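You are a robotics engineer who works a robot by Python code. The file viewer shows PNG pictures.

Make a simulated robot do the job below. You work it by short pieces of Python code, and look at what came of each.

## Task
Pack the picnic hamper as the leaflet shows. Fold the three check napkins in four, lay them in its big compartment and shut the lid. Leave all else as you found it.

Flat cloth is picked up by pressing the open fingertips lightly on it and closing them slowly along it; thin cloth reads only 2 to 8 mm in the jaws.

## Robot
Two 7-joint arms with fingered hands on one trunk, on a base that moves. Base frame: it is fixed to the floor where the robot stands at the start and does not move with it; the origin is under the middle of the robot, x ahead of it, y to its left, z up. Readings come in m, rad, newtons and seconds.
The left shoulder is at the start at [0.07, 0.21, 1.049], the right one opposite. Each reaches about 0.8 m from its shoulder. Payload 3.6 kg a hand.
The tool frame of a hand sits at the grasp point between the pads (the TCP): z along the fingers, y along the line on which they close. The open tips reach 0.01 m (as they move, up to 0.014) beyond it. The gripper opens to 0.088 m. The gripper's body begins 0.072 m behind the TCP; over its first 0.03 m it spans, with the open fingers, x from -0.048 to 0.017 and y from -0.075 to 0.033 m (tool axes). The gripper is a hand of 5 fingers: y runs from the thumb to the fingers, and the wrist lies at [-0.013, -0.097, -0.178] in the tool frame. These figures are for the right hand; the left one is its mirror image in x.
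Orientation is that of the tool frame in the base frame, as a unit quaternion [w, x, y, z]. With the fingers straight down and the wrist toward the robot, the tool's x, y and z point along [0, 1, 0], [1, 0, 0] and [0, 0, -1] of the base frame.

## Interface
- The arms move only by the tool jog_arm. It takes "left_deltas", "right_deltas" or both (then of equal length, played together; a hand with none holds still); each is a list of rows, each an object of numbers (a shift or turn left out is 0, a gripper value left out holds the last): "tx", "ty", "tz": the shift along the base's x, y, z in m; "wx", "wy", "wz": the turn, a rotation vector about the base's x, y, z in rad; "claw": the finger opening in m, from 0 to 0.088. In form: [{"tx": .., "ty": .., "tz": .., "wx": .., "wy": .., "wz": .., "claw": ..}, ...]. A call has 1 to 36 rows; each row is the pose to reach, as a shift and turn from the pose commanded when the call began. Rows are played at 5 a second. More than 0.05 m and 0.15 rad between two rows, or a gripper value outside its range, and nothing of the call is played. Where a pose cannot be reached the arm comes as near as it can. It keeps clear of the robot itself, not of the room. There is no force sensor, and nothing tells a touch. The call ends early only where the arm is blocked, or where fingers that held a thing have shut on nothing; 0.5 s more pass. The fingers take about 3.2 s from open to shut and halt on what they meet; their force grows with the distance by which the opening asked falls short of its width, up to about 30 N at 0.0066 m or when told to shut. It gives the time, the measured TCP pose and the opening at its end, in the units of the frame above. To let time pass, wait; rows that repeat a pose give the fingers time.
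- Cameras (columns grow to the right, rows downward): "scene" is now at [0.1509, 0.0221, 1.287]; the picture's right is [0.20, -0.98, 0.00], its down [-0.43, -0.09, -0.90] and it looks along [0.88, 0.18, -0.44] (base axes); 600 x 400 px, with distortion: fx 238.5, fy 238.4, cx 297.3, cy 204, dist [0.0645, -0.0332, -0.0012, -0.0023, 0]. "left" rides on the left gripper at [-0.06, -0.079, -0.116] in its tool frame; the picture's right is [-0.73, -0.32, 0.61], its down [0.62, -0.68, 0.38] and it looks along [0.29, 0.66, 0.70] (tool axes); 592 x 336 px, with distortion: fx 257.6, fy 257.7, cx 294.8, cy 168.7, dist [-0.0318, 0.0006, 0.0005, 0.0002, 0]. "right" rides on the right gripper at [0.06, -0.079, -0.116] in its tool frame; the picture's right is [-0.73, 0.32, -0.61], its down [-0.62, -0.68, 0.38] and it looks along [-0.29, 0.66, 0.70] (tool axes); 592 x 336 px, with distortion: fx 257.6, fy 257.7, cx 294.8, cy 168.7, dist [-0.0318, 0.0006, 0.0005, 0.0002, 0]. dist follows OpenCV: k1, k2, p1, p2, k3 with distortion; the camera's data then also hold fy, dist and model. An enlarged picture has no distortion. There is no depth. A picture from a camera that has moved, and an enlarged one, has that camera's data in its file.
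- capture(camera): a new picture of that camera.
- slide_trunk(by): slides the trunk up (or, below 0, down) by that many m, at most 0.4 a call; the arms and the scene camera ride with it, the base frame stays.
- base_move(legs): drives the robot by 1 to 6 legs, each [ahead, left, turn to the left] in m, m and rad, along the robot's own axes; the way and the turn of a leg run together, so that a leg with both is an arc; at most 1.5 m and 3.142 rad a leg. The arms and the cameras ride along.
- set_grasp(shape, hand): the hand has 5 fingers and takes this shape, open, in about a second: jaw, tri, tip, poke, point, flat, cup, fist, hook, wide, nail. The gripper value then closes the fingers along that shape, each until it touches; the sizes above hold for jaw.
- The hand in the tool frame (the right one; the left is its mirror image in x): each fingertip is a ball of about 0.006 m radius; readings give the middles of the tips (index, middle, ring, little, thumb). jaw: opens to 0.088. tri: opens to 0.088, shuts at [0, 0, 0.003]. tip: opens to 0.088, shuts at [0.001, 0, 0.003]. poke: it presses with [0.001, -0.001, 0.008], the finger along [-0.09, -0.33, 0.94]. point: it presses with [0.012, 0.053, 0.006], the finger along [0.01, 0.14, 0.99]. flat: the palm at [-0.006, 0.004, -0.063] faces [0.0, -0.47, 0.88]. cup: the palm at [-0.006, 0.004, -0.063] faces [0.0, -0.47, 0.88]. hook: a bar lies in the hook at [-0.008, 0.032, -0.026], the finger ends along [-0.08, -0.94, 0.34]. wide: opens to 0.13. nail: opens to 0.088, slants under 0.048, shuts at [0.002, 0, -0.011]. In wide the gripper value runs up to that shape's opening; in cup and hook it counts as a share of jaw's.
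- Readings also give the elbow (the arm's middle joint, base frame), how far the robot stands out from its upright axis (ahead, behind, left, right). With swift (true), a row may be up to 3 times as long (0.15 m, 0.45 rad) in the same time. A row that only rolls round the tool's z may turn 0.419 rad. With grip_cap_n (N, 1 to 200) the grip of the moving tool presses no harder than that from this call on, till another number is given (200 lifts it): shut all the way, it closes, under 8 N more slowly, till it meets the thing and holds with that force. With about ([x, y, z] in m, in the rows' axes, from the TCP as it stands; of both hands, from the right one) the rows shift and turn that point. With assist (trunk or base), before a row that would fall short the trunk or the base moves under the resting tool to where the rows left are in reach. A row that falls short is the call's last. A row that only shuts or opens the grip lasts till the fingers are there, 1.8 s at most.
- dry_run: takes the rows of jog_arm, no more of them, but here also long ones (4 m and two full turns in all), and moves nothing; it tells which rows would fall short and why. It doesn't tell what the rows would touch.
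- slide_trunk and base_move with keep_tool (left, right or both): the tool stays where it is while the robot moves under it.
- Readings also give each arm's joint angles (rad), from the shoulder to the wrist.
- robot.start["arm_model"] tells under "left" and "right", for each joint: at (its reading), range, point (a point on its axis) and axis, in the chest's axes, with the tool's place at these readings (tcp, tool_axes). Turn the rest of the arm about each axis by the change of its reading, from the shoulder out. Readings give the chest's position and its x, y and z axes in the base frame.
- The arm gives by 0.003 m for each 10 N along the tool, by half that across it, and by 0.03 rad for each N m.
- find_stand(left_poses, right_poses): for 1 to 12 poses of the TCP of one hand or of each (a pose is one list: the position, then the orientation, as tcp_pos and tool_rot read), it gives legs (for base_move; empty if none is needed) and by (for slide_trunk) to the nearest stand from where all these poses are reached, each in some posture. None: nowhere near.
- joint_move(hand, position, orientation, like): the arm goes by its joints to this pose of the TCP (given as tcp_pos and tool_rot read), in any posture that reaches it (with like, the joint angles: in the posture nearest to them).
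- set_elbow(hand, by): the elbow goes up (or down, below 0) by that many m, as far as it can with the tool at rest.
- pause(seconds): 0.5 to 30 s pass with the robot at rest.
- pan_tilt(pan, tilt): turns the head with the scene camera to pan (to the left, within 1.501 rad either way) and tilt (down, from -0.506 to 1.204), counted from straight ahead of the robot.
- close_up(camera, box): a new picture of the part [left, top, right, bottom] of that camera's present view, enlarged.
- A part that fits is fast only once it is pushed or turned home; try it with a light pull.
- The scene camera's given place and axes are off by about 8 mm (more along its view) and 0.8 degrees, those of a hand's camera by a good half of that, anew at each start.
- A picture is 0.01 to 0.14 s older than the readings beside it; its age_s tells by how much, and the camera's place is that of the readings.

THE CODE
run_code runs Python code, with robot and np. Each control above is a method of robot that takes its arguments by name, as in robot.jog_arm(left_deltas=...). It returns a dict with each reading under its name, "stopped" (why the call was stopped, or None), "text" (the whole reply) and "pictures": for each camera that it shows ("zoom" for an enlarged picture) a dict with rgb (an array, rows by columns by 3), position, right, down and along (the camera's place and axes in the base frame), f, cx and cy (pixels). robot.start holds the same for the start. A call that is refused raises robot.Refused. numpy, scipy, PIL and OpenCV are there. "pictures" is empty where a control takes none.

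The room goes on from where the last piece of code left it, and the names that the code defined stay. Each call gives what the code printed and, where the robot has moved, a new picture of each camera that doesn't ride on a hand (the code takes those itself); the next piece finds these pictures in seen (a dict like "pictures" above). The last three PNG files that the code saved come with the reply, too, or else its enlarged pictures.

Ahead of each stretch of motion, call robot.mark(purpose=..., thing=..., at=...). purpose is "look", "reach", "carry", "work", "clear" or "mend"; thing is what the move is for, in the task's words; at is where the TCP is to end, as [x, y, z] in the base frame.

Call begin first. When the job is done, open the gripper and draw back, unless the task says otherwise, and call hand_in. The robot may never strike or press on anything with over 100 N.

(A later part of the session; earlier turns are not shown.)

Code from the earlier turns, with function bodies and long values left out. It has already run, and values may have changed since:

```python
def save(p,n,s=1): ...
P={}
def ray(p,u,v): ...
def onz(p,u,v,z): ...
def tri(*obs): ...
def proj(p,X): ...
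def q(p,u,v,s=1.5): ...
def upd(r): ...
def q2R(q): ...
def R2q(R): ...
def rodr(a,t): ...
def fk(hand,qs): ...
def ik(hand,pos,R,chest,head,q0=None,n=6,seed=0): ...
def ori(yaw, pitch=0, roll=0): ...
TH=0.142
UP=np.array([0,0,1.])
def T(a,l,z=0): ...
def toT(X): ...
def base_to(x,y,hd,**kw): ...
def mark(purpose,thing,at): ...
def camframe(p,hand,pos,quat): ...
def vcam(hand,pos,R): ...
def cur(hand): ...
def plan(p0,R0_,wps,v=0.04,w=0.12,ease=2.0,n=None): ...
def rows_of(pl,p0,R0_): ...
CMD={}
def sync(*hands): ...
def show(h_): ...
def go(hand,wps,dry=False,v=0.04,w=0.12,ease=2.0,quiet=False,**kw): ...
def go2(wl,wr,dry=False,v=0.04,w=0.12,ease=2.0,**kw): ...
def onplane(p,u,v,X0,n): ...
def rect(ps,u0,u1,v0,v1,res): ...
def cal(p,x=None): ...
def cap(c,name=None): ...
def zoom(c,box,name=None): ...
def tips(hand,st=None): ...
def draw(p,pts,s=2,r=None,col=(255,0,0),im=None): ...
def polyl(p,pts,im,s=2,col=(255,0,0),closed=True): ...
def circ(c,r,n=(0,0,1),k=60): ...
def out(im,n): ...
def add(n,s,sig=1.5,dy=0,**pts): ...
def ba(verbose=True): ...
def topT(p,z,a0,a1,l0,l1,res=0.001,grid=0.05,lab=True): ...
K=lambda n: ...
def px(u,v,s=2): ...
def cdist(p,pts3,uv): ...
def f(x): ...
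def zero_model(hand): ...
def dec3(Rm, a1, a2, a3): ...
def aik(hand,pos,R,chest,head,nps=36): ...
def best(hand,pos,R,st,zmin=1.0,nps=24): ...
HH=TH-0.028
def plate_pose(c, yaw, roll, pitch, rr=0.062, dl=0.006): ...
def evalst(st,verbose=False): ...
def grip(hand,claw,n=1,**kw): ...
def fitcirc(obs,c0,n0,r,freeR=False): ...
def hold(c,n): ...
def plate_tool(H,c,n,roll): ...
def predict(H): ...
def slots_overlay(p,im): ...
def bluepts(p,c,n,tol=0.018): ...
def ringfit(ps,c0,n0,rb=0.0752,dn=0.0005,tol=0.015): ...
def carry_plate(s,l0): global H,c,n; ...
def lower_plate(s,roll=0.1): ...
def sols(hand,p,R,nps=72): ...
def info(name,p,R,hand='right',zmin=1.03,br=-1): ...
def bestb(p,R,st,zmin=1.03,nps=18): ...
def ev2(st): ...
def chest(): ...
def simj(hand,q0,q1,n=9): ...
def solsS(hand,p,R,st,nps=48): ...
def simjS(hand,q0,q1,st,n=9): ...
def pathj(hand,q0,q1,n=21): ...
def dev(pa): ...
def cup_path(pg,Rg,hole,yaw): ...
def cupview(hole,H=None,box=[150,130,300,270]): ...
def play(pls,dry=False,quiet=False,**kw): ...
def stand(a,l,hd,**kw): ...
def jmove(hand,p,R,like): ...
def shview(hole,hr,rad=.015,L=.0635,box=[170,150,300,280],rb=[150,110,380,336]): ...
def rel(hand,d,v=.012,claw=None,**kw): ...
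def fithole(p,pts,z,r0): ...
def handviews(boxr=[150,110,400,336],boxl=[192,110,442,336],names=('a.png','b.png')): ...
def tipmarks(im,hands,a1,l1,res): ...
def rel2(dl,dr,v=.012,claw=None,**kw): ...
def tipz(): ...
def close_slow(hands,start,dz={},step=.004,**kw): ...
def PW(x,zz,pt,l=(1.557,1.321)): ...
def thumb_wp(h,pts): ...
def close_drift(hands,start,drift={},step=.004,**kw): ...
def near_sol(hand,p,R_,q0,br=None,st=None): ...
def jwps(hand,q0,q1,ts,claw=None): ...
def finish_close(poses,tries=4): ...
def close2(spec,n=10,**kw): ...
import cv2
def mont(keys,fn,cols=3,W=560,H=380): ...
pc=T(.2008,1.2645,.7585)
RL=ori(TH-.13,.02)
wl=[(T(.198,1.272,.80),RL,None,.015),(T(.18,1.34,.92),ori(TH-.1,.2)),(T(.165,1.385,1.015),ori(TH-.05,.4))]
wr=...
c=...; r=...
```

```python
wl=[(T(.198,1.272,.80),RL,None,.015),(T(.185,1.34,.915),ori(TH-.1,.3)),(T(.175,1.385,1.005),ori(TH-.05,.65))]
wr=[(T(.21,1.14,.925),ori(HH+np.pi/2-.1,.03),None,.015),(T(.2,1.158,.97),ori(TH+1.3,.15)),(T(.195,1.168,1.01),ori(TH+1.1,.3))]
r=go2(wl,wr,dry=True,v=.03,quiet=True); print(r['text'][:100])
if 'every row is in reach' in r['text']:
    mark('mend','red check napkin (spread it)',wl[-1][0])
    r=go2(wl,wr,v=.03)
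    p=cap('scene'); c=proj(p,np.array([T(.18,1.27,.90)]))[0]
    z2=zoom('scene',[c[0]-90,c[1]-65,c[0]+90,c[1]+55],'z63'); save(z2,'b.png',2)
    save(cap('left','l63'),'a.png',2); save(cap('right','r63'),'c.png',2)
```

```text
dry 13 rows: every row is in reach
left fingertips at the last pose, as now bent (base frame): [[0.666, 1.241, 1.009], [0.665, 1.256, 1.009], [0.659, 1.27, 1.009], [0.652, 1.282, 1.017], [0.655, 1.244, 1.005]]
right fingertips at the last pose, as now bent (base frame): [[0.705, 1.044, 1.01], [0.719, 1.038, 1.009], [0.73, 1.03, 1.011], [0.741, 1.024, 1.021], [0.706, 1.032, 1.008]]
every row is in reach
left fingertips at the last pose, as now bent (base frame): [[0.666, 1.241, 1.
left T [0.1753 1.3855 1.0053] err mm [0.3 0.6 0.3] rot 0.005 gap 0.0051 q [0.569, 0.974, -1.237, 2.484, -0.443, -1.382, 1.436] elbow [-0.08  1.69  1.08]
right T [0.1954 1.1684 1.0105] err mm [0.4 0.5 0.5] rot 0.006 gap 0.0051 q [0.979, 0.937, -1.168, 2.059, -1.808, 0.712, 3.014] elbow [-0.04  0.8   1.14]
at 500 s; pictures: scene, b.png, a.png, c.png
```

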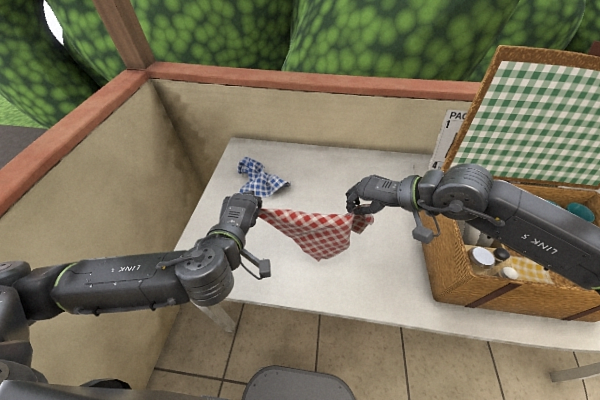

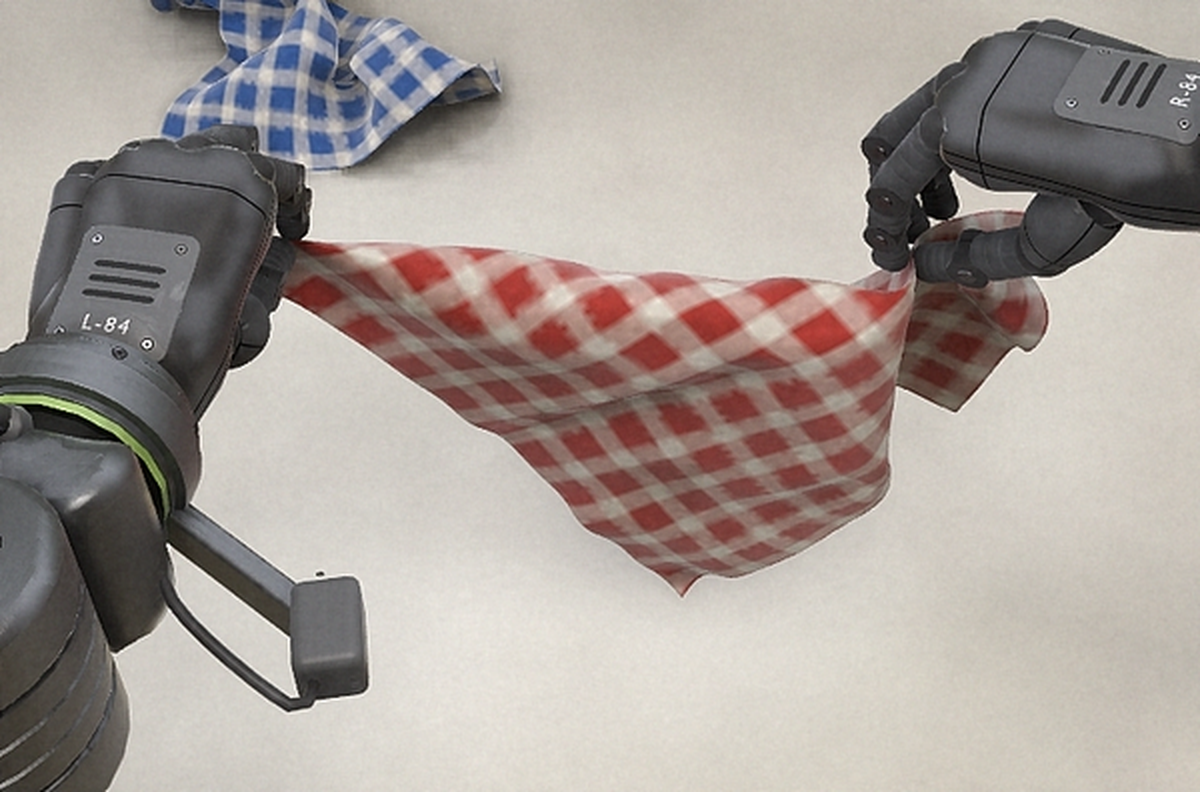

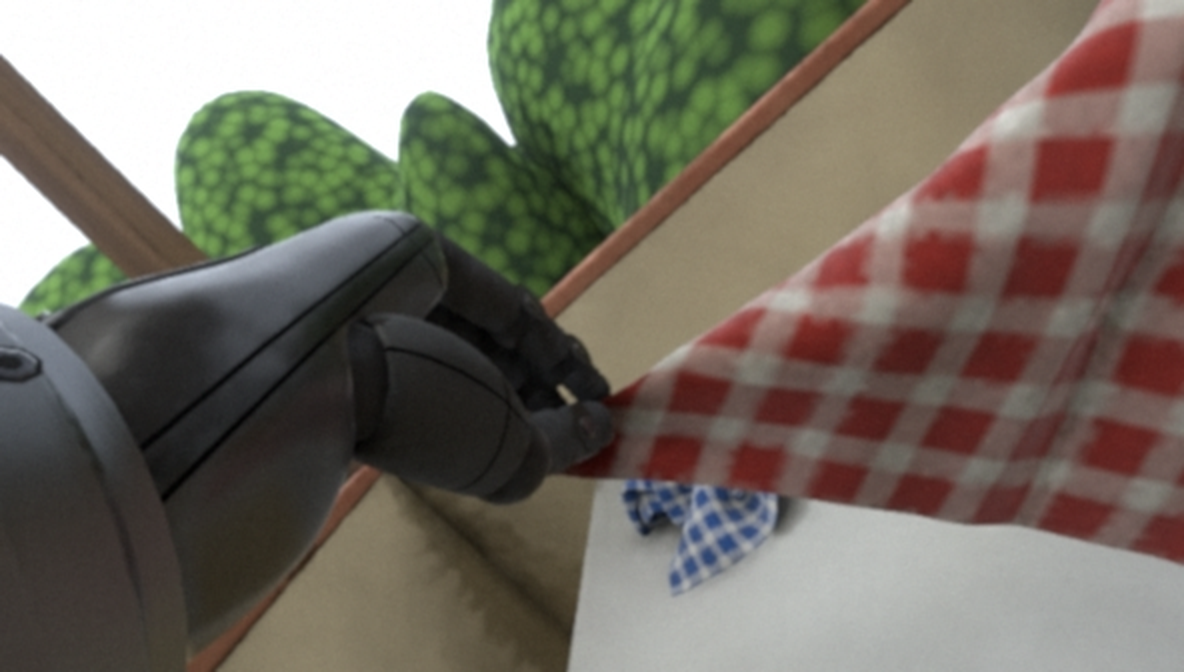

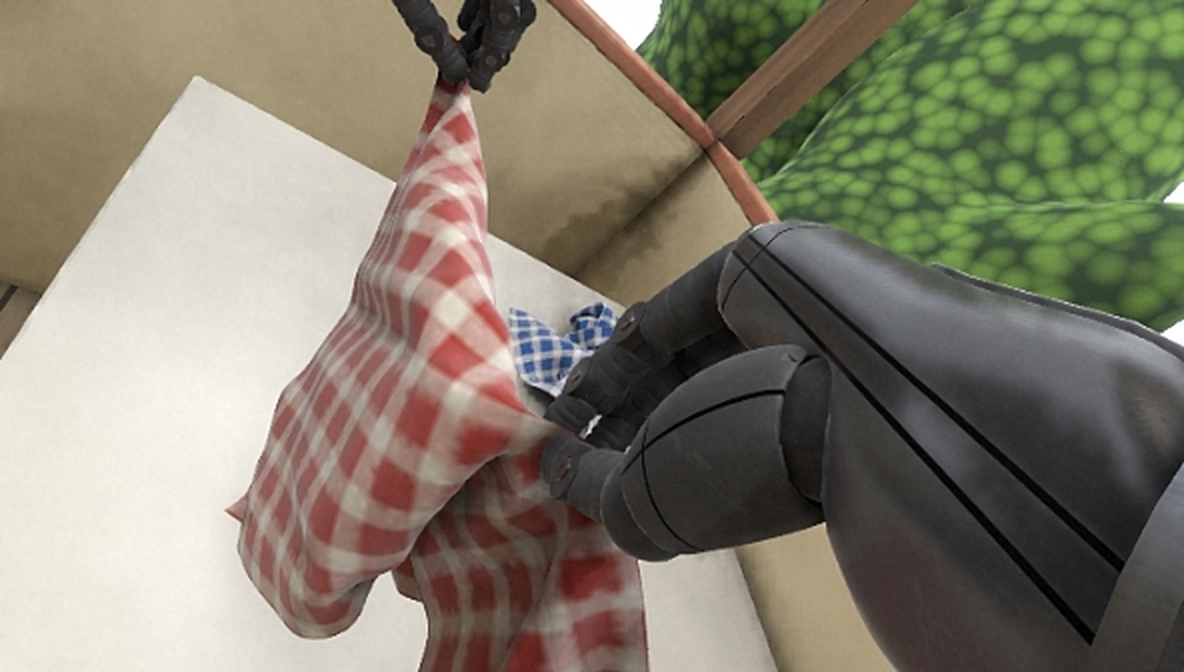

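```python
wl=[(T(.155,1.35,.975),ori(TH-.05,.68)),(T(.175,1.365,.92),ori(TH-.03,.5)),(T(.205,1.40,.85),ori(TH,.3)),(T(.215,1.42,.815),ori(TH,.2))]
wr=[(T(.18,1.135,.985),ori(TH+1.15,.3)),(T(.225,1.155,.93),ori(TH+1.25,.3)),(T(.29,1.205,.865),ori(TH+1.3,.3)),(T(.325,1.232,.83),ori(TH+1.35,.3))]
r=go2(wl,wr,dry=True,v=.025,quiet=True); print(r['text'][:100])
if 'every row is in reach' in r['text']:
    mark('mend','red check napkin (lay its next corner free)',wr[-1][0])
    r=go2(wl,wr,v=.025)
    p=cap('scene'); c=proj(p,np.array([T(.2,1.27,.78)]))[0]
    z2=zoom('scene',[c[0]-75,c[1]-55,c[0]+75,c[1]+45],'z64'); save(z2,'b.png',2)
    out(topT(z2,0.753,0.06,0.40,1.08,1.48,res=0.0005,grid=0.05),'c.png')
```

```text
dry 14 rows: every row is in reach
left fingertips at the last pose, as now bent (base frame): [[0.702, 1.283, 0.813], [0.699, 1.297, 0.814], [0.69, 1.31, 0.816], [0.689, 1.323, 0.826], [0.689, 1.284, 0.815]]
right fingertips at the last pose, as now bent (base frame): [[0.822, 1.125, 0.83], [0.837, 1.123, 0.829], [0.849, 1.118, 0.831], [0.862, 1.115, 0.841], [0.826, 1.113, 0.828]]
every row is in reach
left fingertips at the last pose, as now bent (base frame): [[0.702, 1.283, 0.
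left T [0.2149 1.4215 0.8152] err mm [-0.3  1.5  0.2] rot 0.004 gap 0.0051 q [0.321, 0.78, -0.958, 1.913, -0.086, -1.018, 1.208] elbow [-0.11  1.65  1.03]
right T [0.3255 1.233  0.8299] err mm [ 0.3  1.1 -0.1] rot 0.004 gap 0.0051 q [0.923, 0.202, -1.1, 0.716, -1.229, 0.876, 1.716] elbow [0.04 0.99 1.07]
at 504 s; pictures: scene, b.png, c.png
```

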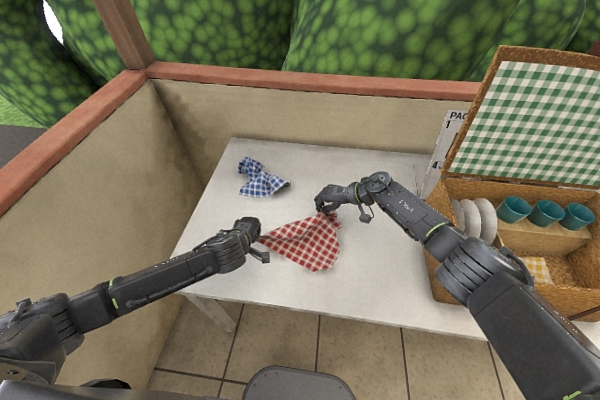

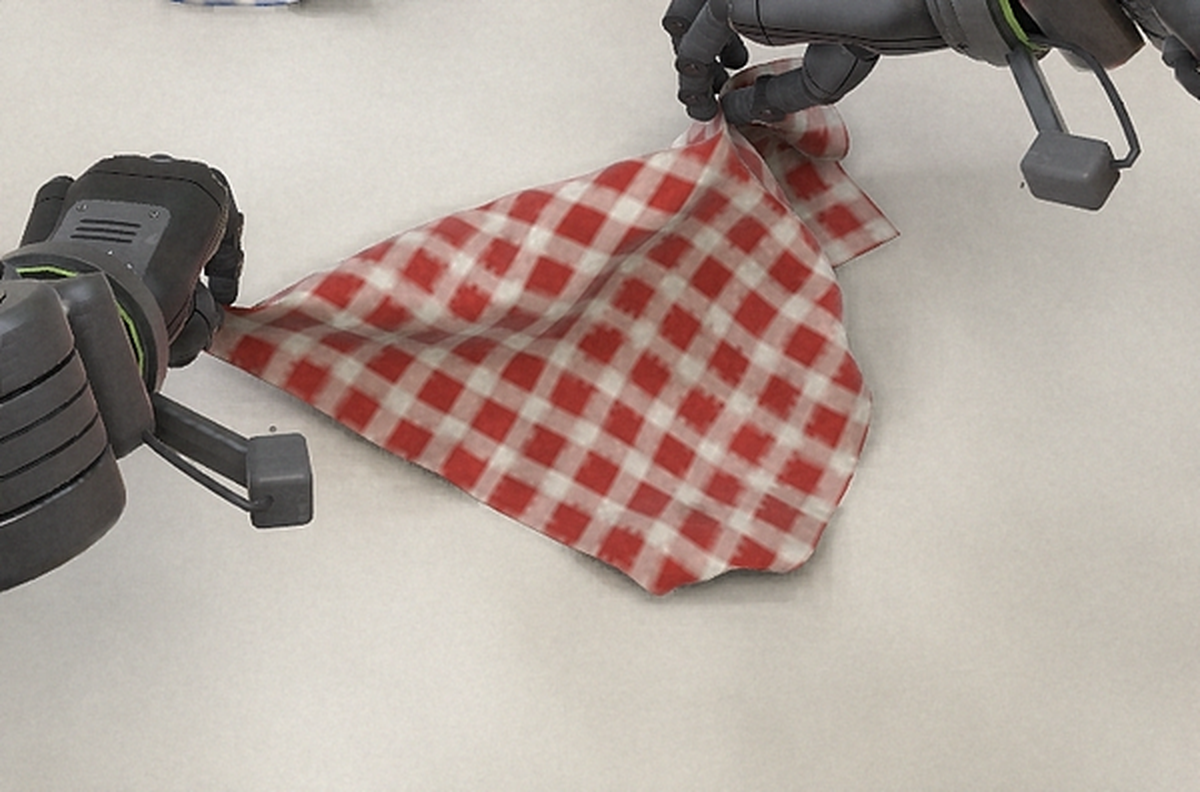

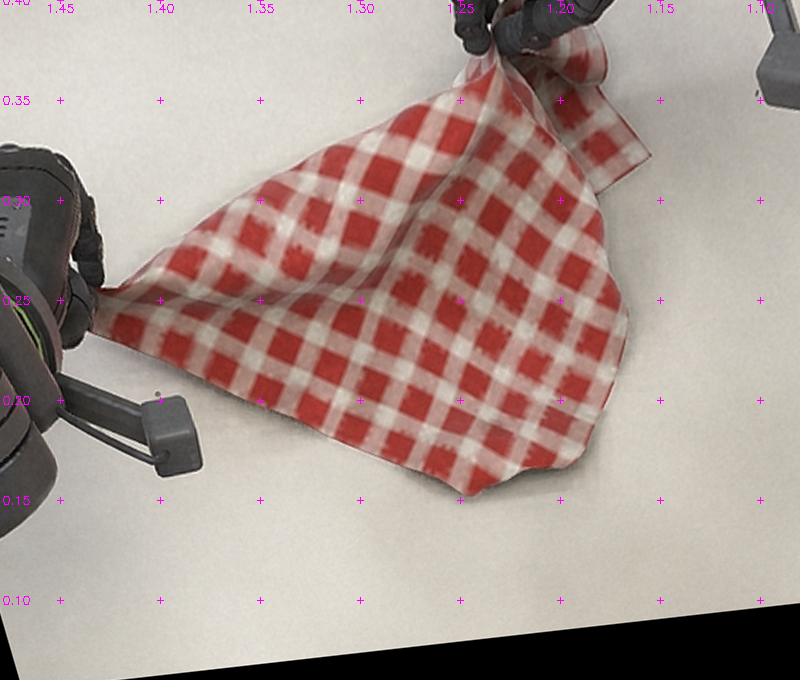

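```python
p=cap('scene'); c=proj(p,np.array([T(.19,1.23,.755)]))[0]
z2=zoom('scene',[c[0]-33,c[1]-24,c[0]+33,c[1]+20],'z64b'); print(z2['rgb'].shape)
out(topT(z2,0.755,0.13,0.27,1.15,1.31,res=0.0002,grid=0.025),'a.png')
pl=cap('left','l64'); save(pl,'b.png',2)
pr=cap('right','r64'); save(pr,'c.png',2)
```

```text
(396, 600, 3)
at 504 s; pictures: a.png, b.png, c.png
```

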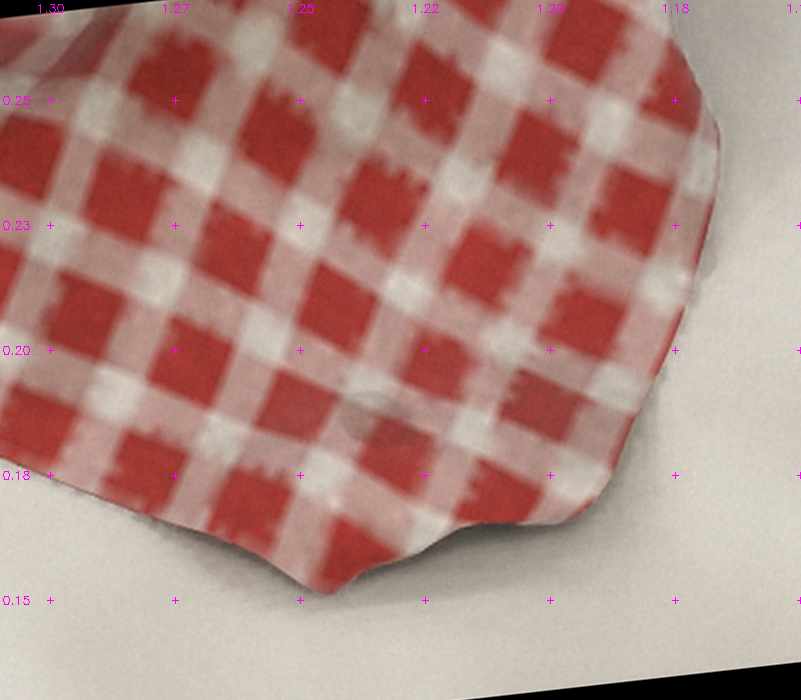

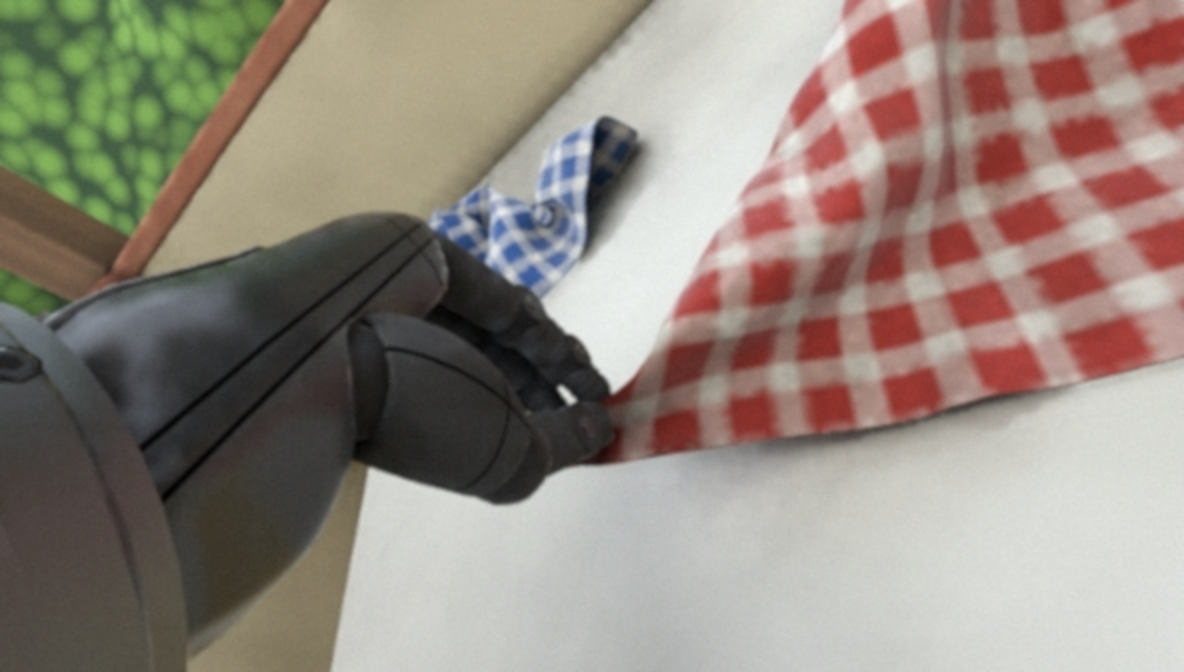

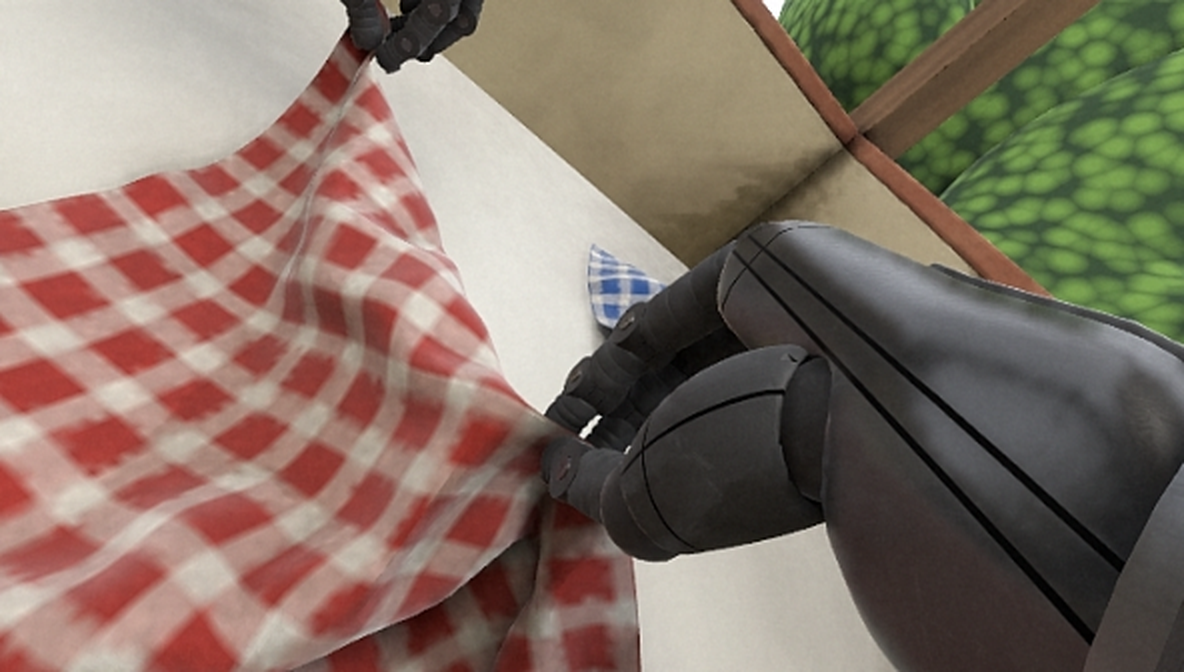

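```python
show('right'); show('left')
Rq=CMD['right'][1]; pq=CMD['right'][0]
for yw in (1.25,1.35,1.45):
    RR=ori(TH+yw,.02)
    wp=[(pq+.004*UP,Rq,.036,.0015),(T(.315,1.225,.865),Rq,.036,.02),(T(.24,1.21,.85),ori(TH+1.35,.15),.036),(T(.192,1.212,.805),RR,.036)]
    r=go('right',wp+[(T(.192,1.212,.7585),RR,.036)],dry=True,v=.03,quiet=True); print(yw,r['text'][:120])
```

```text
right T [0.3255 1.233  0.8299] err mm [ 0.3  1.1 -0.1] rot 0.004 gap 0.0051 q [0.923, 0.202, -1.1, 0.716, -1.229, 0.876, 1.716] elbow [0.04 0.99 1.07]
left T [0.2149 1.4215 0.8152] err mm [-0.3  1.5  0.2] rot 0.004 gap 0.0051 q [0.321, 0.78, -0.958, 1.913, -0.086, -1.018, 1.208] elbow [-0.11  1.65  1.03]
dry 13 rows: every row is in reach
right fingertips at the last pose, as now bent (base frame): [[0.694, 1.086, 0.756], [0.709, 1.082, 0.756], [0.721, 1.077, 0.759], [0.734, 1.076, 0.769], [0.697, 1.074, 0.757]]
1.25 every row is in reach
right fingertips at the last pose, as now bent (base frame): [[0.694, 1.086, 0.756], [0.709, 1.082
dry 13 rows: every row is in reach
right fingertips at the last pose, as now bent (base frame): [[0.693, 1.086, 0.756], [0.708, 1.083, 0.756], [0.721, 1.079, 0.759], [0.734, 1.079, 0.769], [0.697, 1.074, 0.757]]
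1.35 every row is in reach
right fingertips at the last pose, as now bent (base frame): [[0.693, 1.086, 0.756], [0.708, 1.083
dry 13 rows: every row is in reach
right fingertips at the last pose, as now bent (base frame): [[0.692, 1.085, 0.756], [0.707, 1.084, 0.756], [0.72, 1.082, 0.759], [0.733, 1.083, 0.769], [0.697, 1.074, 0.757]]
1.45 every row is in reach
right fingertips at the last pose, as now bent (base frame): [[0.692, 1.085, 0.756], [0.707, 1.084
at 504 s; pictures: scene
```

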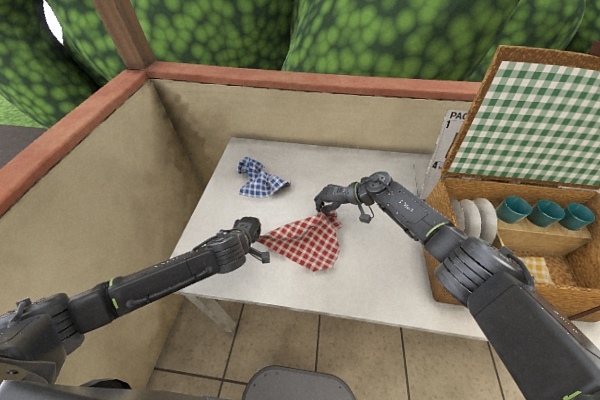

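```python
show('right'); show('left')
RR=ori(TH+1.3,.02)
Rq=CMD['right'][1]; pq=CMD['right'][0]
pls=[(pq+d*UP,Rq,.036) for d in (.0005,.001,.002,.004)]+plan(pq+.004*UP,Rq,[(T(.315,1.225,.868),Rq,.036,.02),(T(.24,1.21,.85),ori(TH+1.35,.15),.036),(T(.192,1.212,.805),RR,.036)],v=.03)
r=play({'right':pls},dry=True,quiet=True); print(r['text'][:60])
if 'every row is in reach' in r['text']:
    mark('mend','red check napkin (take its second corner)',T(.192,1.212,.76))
    r=play({'right':pls}); print(r['stopped'])
    pr=cap('right','r65'); save(pr,'a.png',2)
    p=cap('scene'); c=proj(p,np.array([T(.22,1.26,.77)]))[0]
    z2=zoom('scene',[c[0]-66,c[1]-46,c[0]+66,c[1]+42],'z65'); save(z2,'b.png',2)
    out(tipmarks(topT(pr,0.755,0.11,0.29,1.13,1.33,res=0.00025,grid=0.025),['right'],.29,1.33,.00025),'c.png')
```

```text
right T [0.3255 1.233  0.8299] err mm [ 0.3  1.1 -0.1] rot 0.004 gap 0.0051 q [0.923, 0.202, -1.1, 0.716, -1.229, 0.876, 1.716] elbow [0.04 0.99 1.07]
left T [0.2149 1.4215 0.8152] err mm [-0.3  1.5  0.2] rot 0.004 gap 0.0051 q [0.321, 0.78, -0.958, 1.913, -0.086, -1.018, 1.208] elbow [-0.11  1.65  1.03]
dry 13 rows: every row is in reach
right fingertips at the last pose, as now bent (base frame): [[0.693, 1.086, 0.802], [0.708, 1.083, 0.802], [0.721, 1.078, 0.805], [0.734, 1.077, 0.815], [0.697, 1.074, 0.804]]
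every row is in reach
right fingertips at the last pose, as 
right T [0.1922 1.2129 0.8053] err mm [0.1 0.9 0.3] rot 0.005 gap 0.034 q [0.894, 0.56, -1.463, 1.538, -1.852, 0.679, 2.672] elbow [0.01 0.89 1.08]
None
at 508 s; pictures: scene, a.png, b.png, c.png
```

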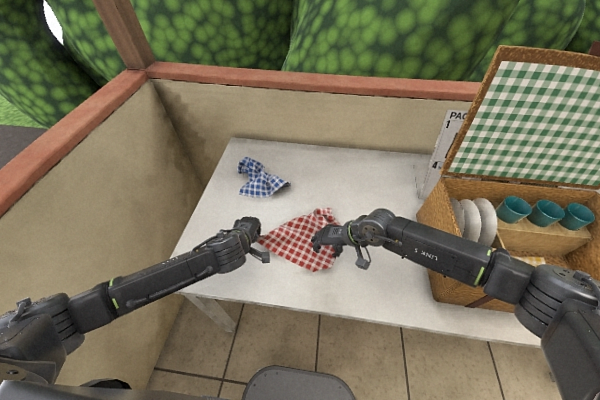

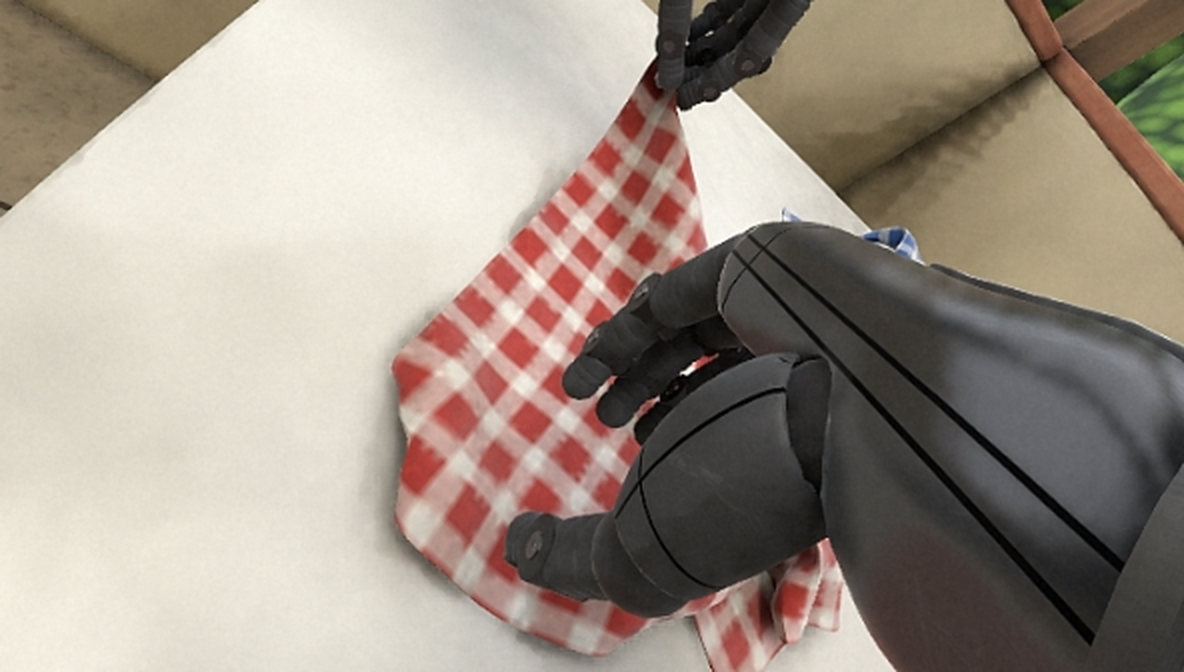

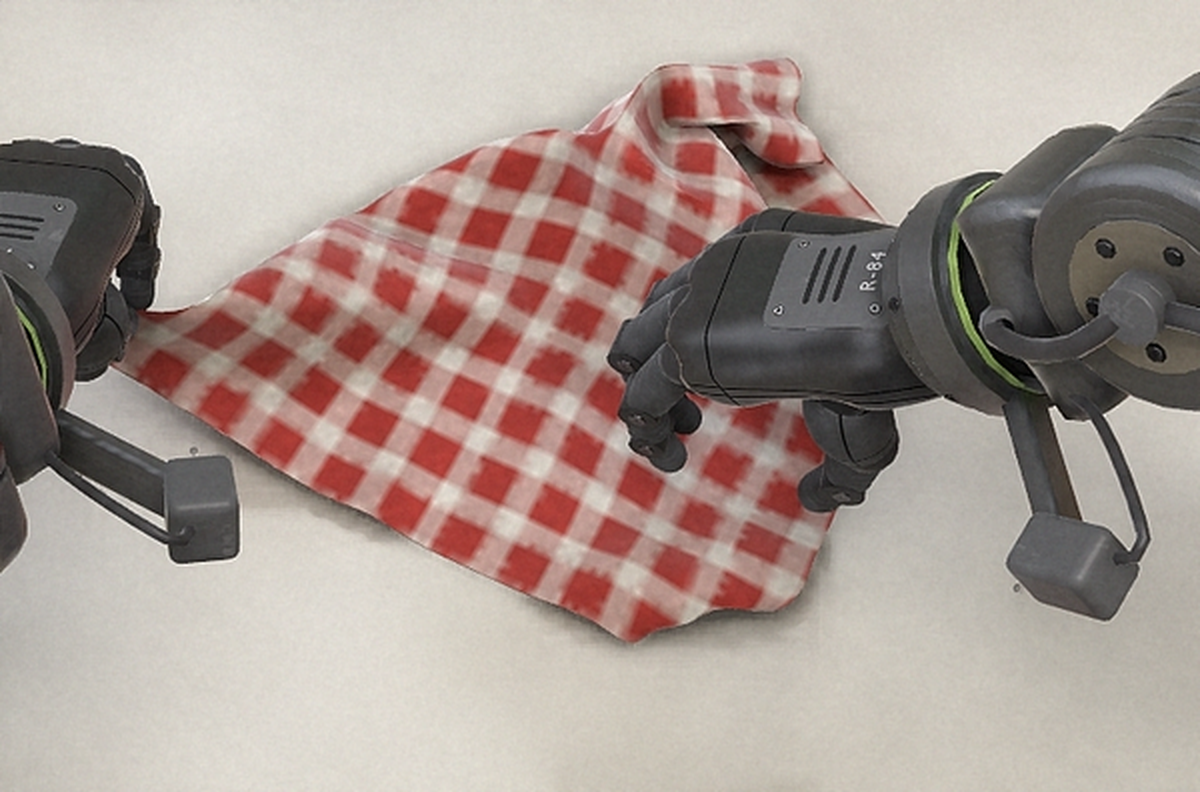

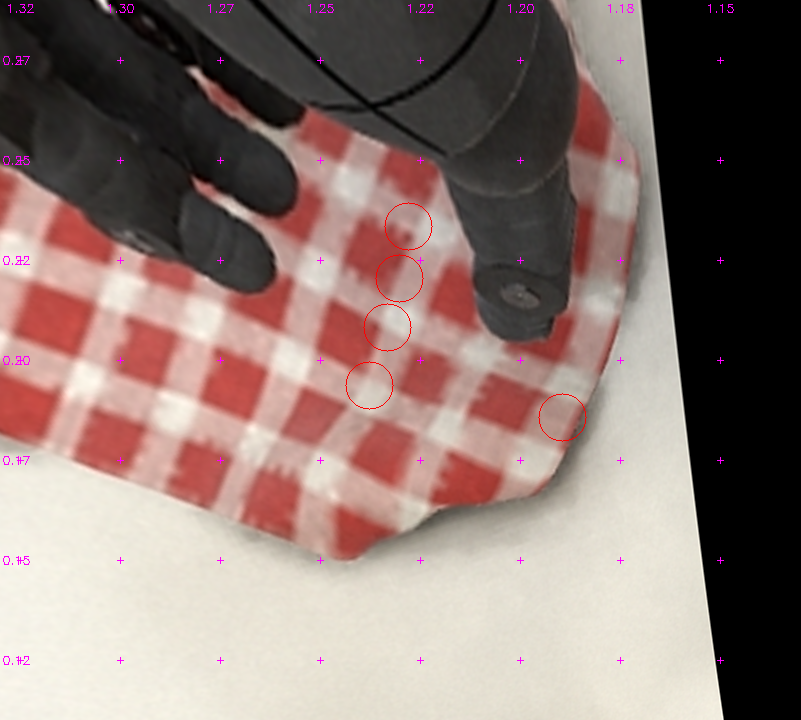

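```python
pc=T(.191,1.2185,.7585)
wp=[(pc+.014*UP,RR,.036,.02),(pc,RR,.036,.008)]
r=go('right',wp,dry=True,quiet=True); print(r['text'][:30])
if 'every row is in reach' in r['text']:
    r=go('right',wp); tz=[toT(t)[2] for t in tips('right')]; print(np.round(tz,4))
    z=zoom('right',[130,110,420,336],'zr66'); out(draw(z,tips('right')[[0,1,4]],r=.006),'a.png')
    if r['ok'] and abs(min(tz[:2])-tz[4])<0.0016:
        r=close2({'right':(.035,0)},n=8,grip_cap_n=12)
        z=zoom('right',[130,110,420,336],'zr67'); out(draw(z,tips('right')[[0,1,4]],r=.006),'b.png')
```

```text
dry 6 rows: every row is in reach
right fingertips at the last pose, as now bent (base frame): [[0.694, 1.108, 0.756], [0.709, 1.106, 0.756], [0.721, 1.104, 0.758], [0.735, 1.104, 0.769], [0.692, 1.059, 0.755]]
every row is in reach
right fi
right T [0.1911 1.2199 0.7616] err mm [-0.1  1.4  3.1] rot 0.006 gap 0.0354 q [0.831, 0.483, -1.471, 1.386, -1.826, 0.618, 2.566] elbow [0.   0.91 1.06]
[0.7593 0.7592 0.7608 0.7719 0.7586]
right T [0.1906 1.2199 0.7609] err mm [-0.6  1.3  2.4] rot 0.005 gap 0.0041 q [0.827, 0.485, -1.47, 1.386, -1.819, 0.613, 2.557] elbow [0.   0.91 1.05]
right 0.0041 [[0.1878, 1.2282, 0.7575], [0.2005, 1.2232, 0.7587], [0.2128, 1.2158, 0.7607], [0.2255, 1.2143, 0.7705], [0.1888, 1.2169, 0.7598]]
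at 513 s; pictures: scene, a.png, b.png
```

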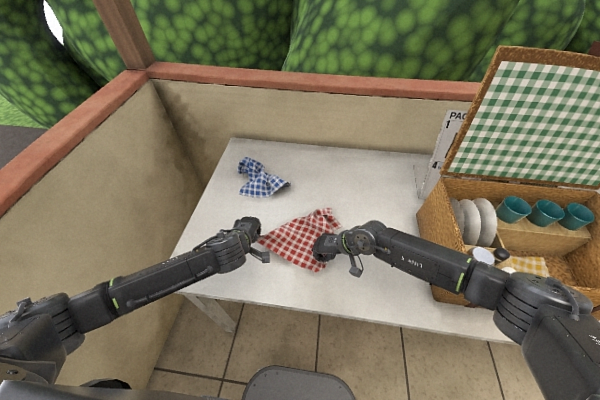

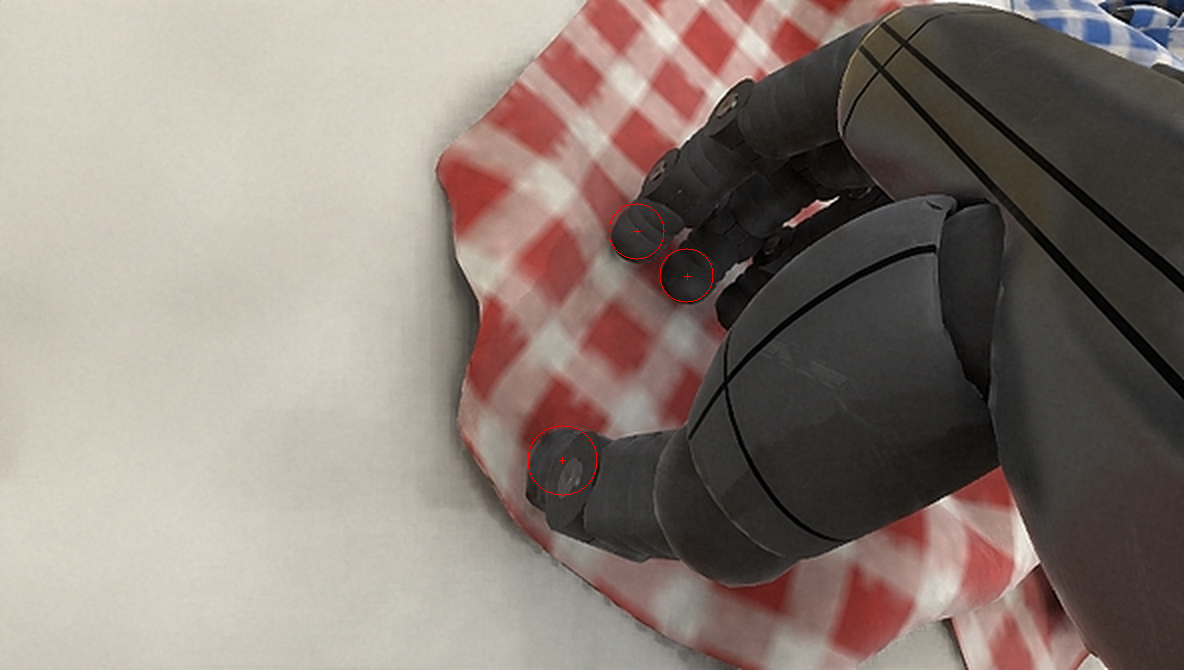

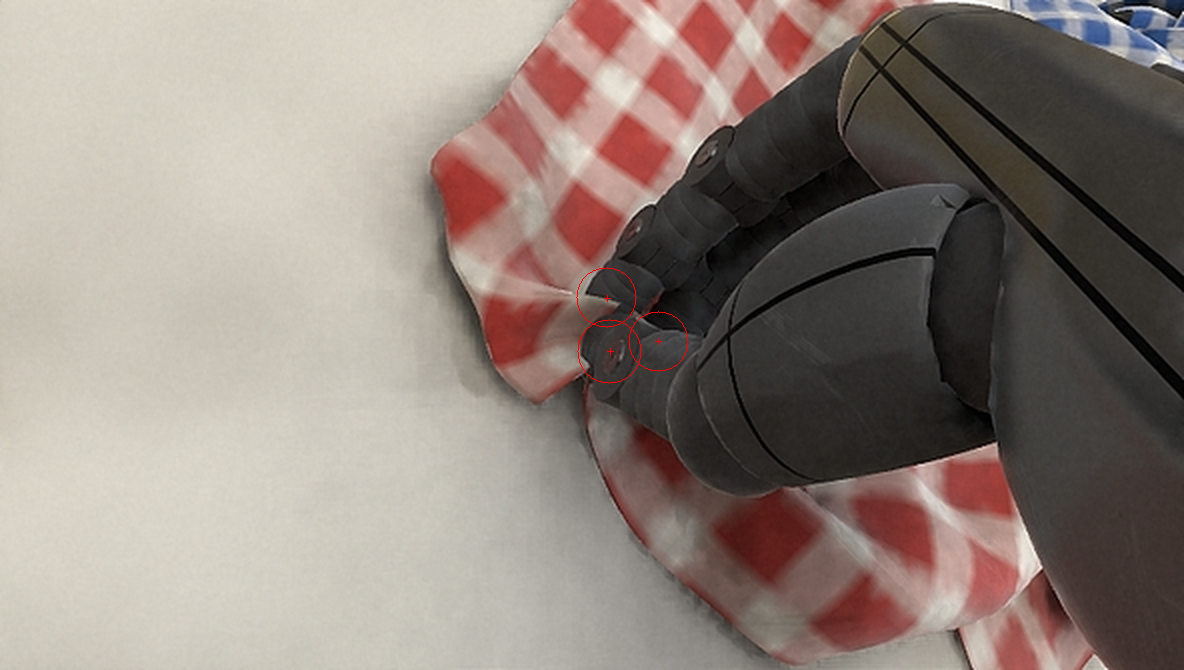

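```python
wl=[(T(.213,1.42,.835),ori(TH,.25),None,.015),(T(.19,1.40,.93),ori(TH,.55)),(T(.17,1.385,1.04),ori(TH,.85))]
for Rr_ in (ori(TH+1.1,.4,-.4),ori(TH+.9,.55,-.3),ori(TH+.6,.75)):
    wr=[(T(.19,1.21,.80),RR,None,.015),(T(.18,1.178,.915),ori(TH+1.25,.2,-.15)),(T(.17,1.158,1.025),Rr_)]
    r=go2(wl,wr,dry=True,v=.03,quiet=True); print(r['text'][:150])
    if 'every row is in reach' in r['text']: break
if 'every row is in reach' in r['text']:
    mark('work','red check napkin (hang it flat by two corners)',wr[-1][0])
    r=go2(wl,wr,v=.03)
    p=cap('scene'); c=proj(p,np.array([T(.18,1.27,.90)]))[0]
    z2=zoom('scene',[c[0]-100,c[1]-80,c[0]+100,c[1]+53],'z68'); save(z2,'b.png',2)
    save(cap('left','l68'),'a.png',2); save(cap('right','r68'),'c.png',2)
```

```text
dry 13 rows: every row is in reach
left fingertips at the last pose, as now bent (base frame): [[0.661, 1.242, 1.045], [0.658, 1.256, 1.045], [0.65, 1.269, 1.042], [0.642, 1.281, 1.051], [0.65, 1.243, 1.039]]
right fingertips at the last pose, as now bent (base frame): [[0.684, 1.029, 1.024], [0.693, 1.022, 1.029], [0.703, 1.012, 1.034], [0.708, 1.007, 1.048], [0.682, 1.019, 1.023]]
every row is in reach
left fingertips at the last pose, as now bent (base frame): [[0.661, 1.242, 1.045], [0.658, 1.256, 1.045], [0.65, 1.269, 1.042],
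left T [0.1708 1.385  1.0392] err mm [ 0.8  0.1 -0.8] rot 0.003 gap 0.0051 q [0.047, 0.731, -0.756, 2.508, -0.752, -1.192, 1.152] elbow [-0.16  1.65  1.  ]
right T [0.1702 1.1583 1.0249] err mm [ 0.2  0.3 -0.1] rot 0.003 gap 0.0041 q [0.304, 0.761, -0.553, 2.389, -2.494, 0.949, 3.009] elbow [-0.12  0.83  1.03]
at 518 s; pictures: scene, b.png, a.png, c.png
```

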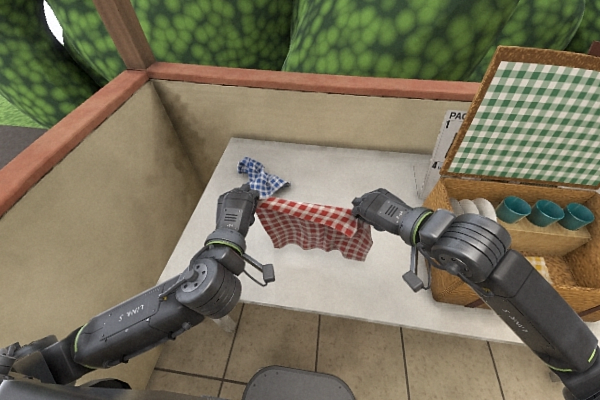

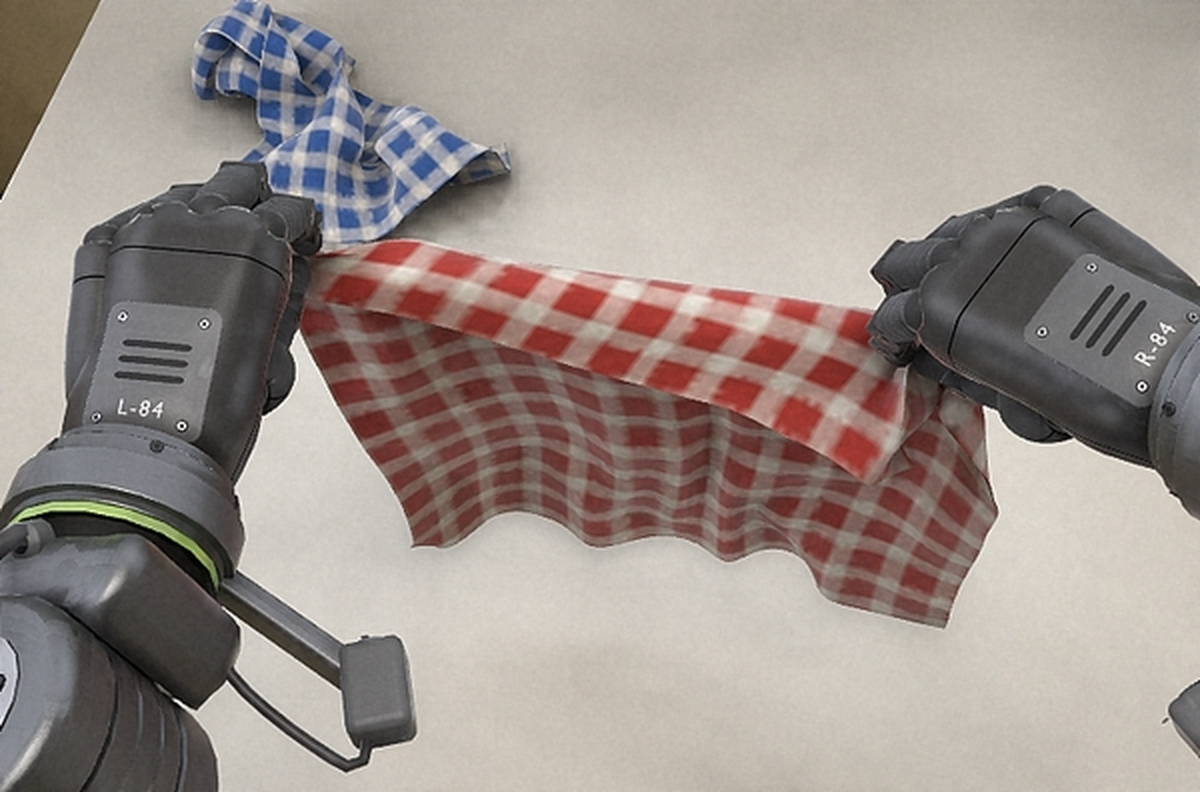

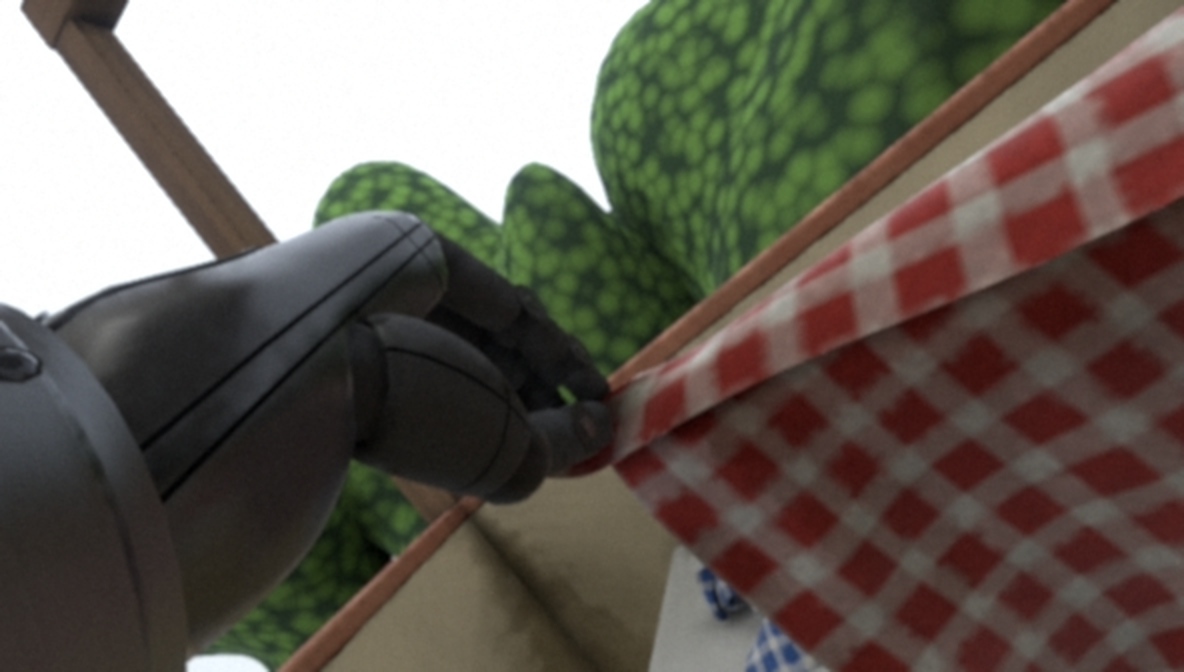

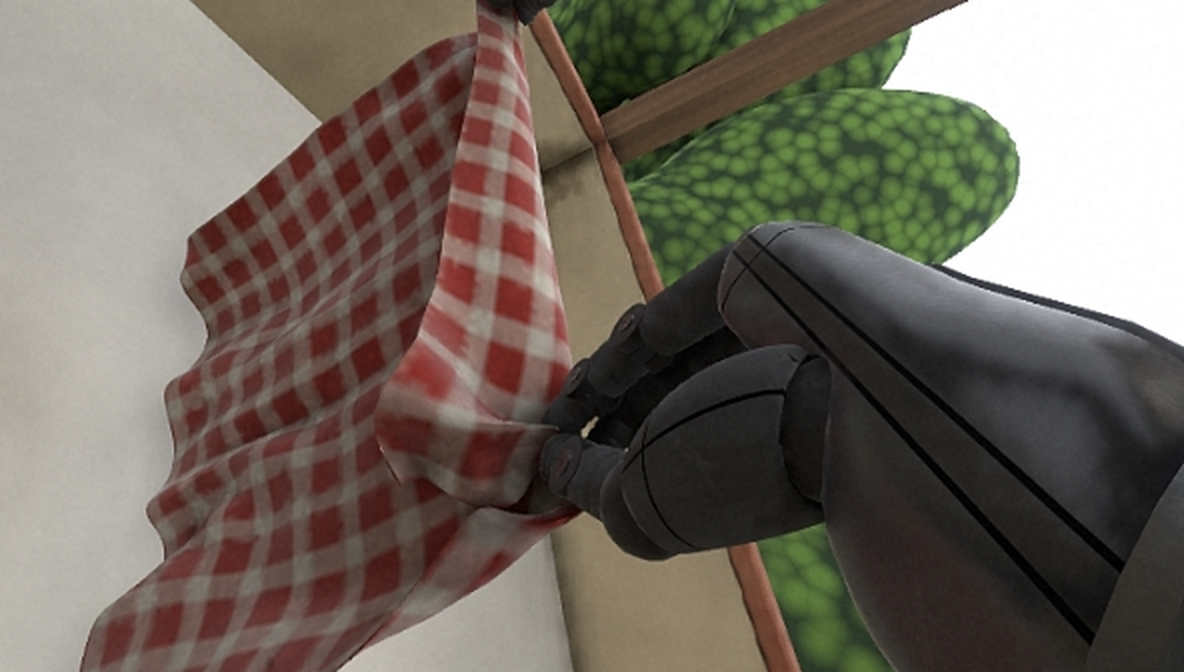

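```python
X=tri([(P['z68'],*px(412,546)),(P['r68'],*px(192,237))]) if False else None
```

```text
at 518 s; pictures: none, as the robot has not moved
```

```python
X,e=tri((P['z68'],*px(412,546)),(P['r68'],*px(192,237))); print('BL',toT(X),e)
X,e=tri((P['z68'],*px(870,482)),(P['r68'],*px(378,415))); print('flap',toT(X),e)
for u,v in [(947,627),(830,597),(730,560),(600,547),(520,511),(412,546)]:
    print((u,v),[np.round(toT(onz(P['z68'],*px(u,v),z)),3).tolist() for z in (.76,.78)])
z=zoom('right',[150,140,320,290],'zr68'); out(z['rgb'],'a.png')
z=zoom('scene',[330,205,385,245],'z68b'); out(cv2.resize(z['rgb'],None,fx=1.5,fy=1.5),'b.png')
```

```text
BL [0.1843 1.367  0.8023] [0.0018, 0.0018]
flap [0.1433 1.1731 0.9776] [0.0016, 0.0016]
(947, 627) [[0.198, 1.095, 0.76], [0.188, 1.099, 0.78]]
(830, 597) [[0.207, 1.154, 0.76], [0.197, 1.157, 0.78]]
(730, 560) [[0.221, 1.206, 0.76], [0.211, 1.208, 0.78]]
(600, 547) [[0.22, 1.275, 0.76], [0.21, 1.275, 0.78]]
(520, 511) [[0.236, 1.32, 0.76], [0.225, 1.319, 0.78]]
(412, 546) [[0.208, 1.374, 0.76], [0.198, 1.371, 0.78]]
at 518 s; pictures: a.png, b.png
```

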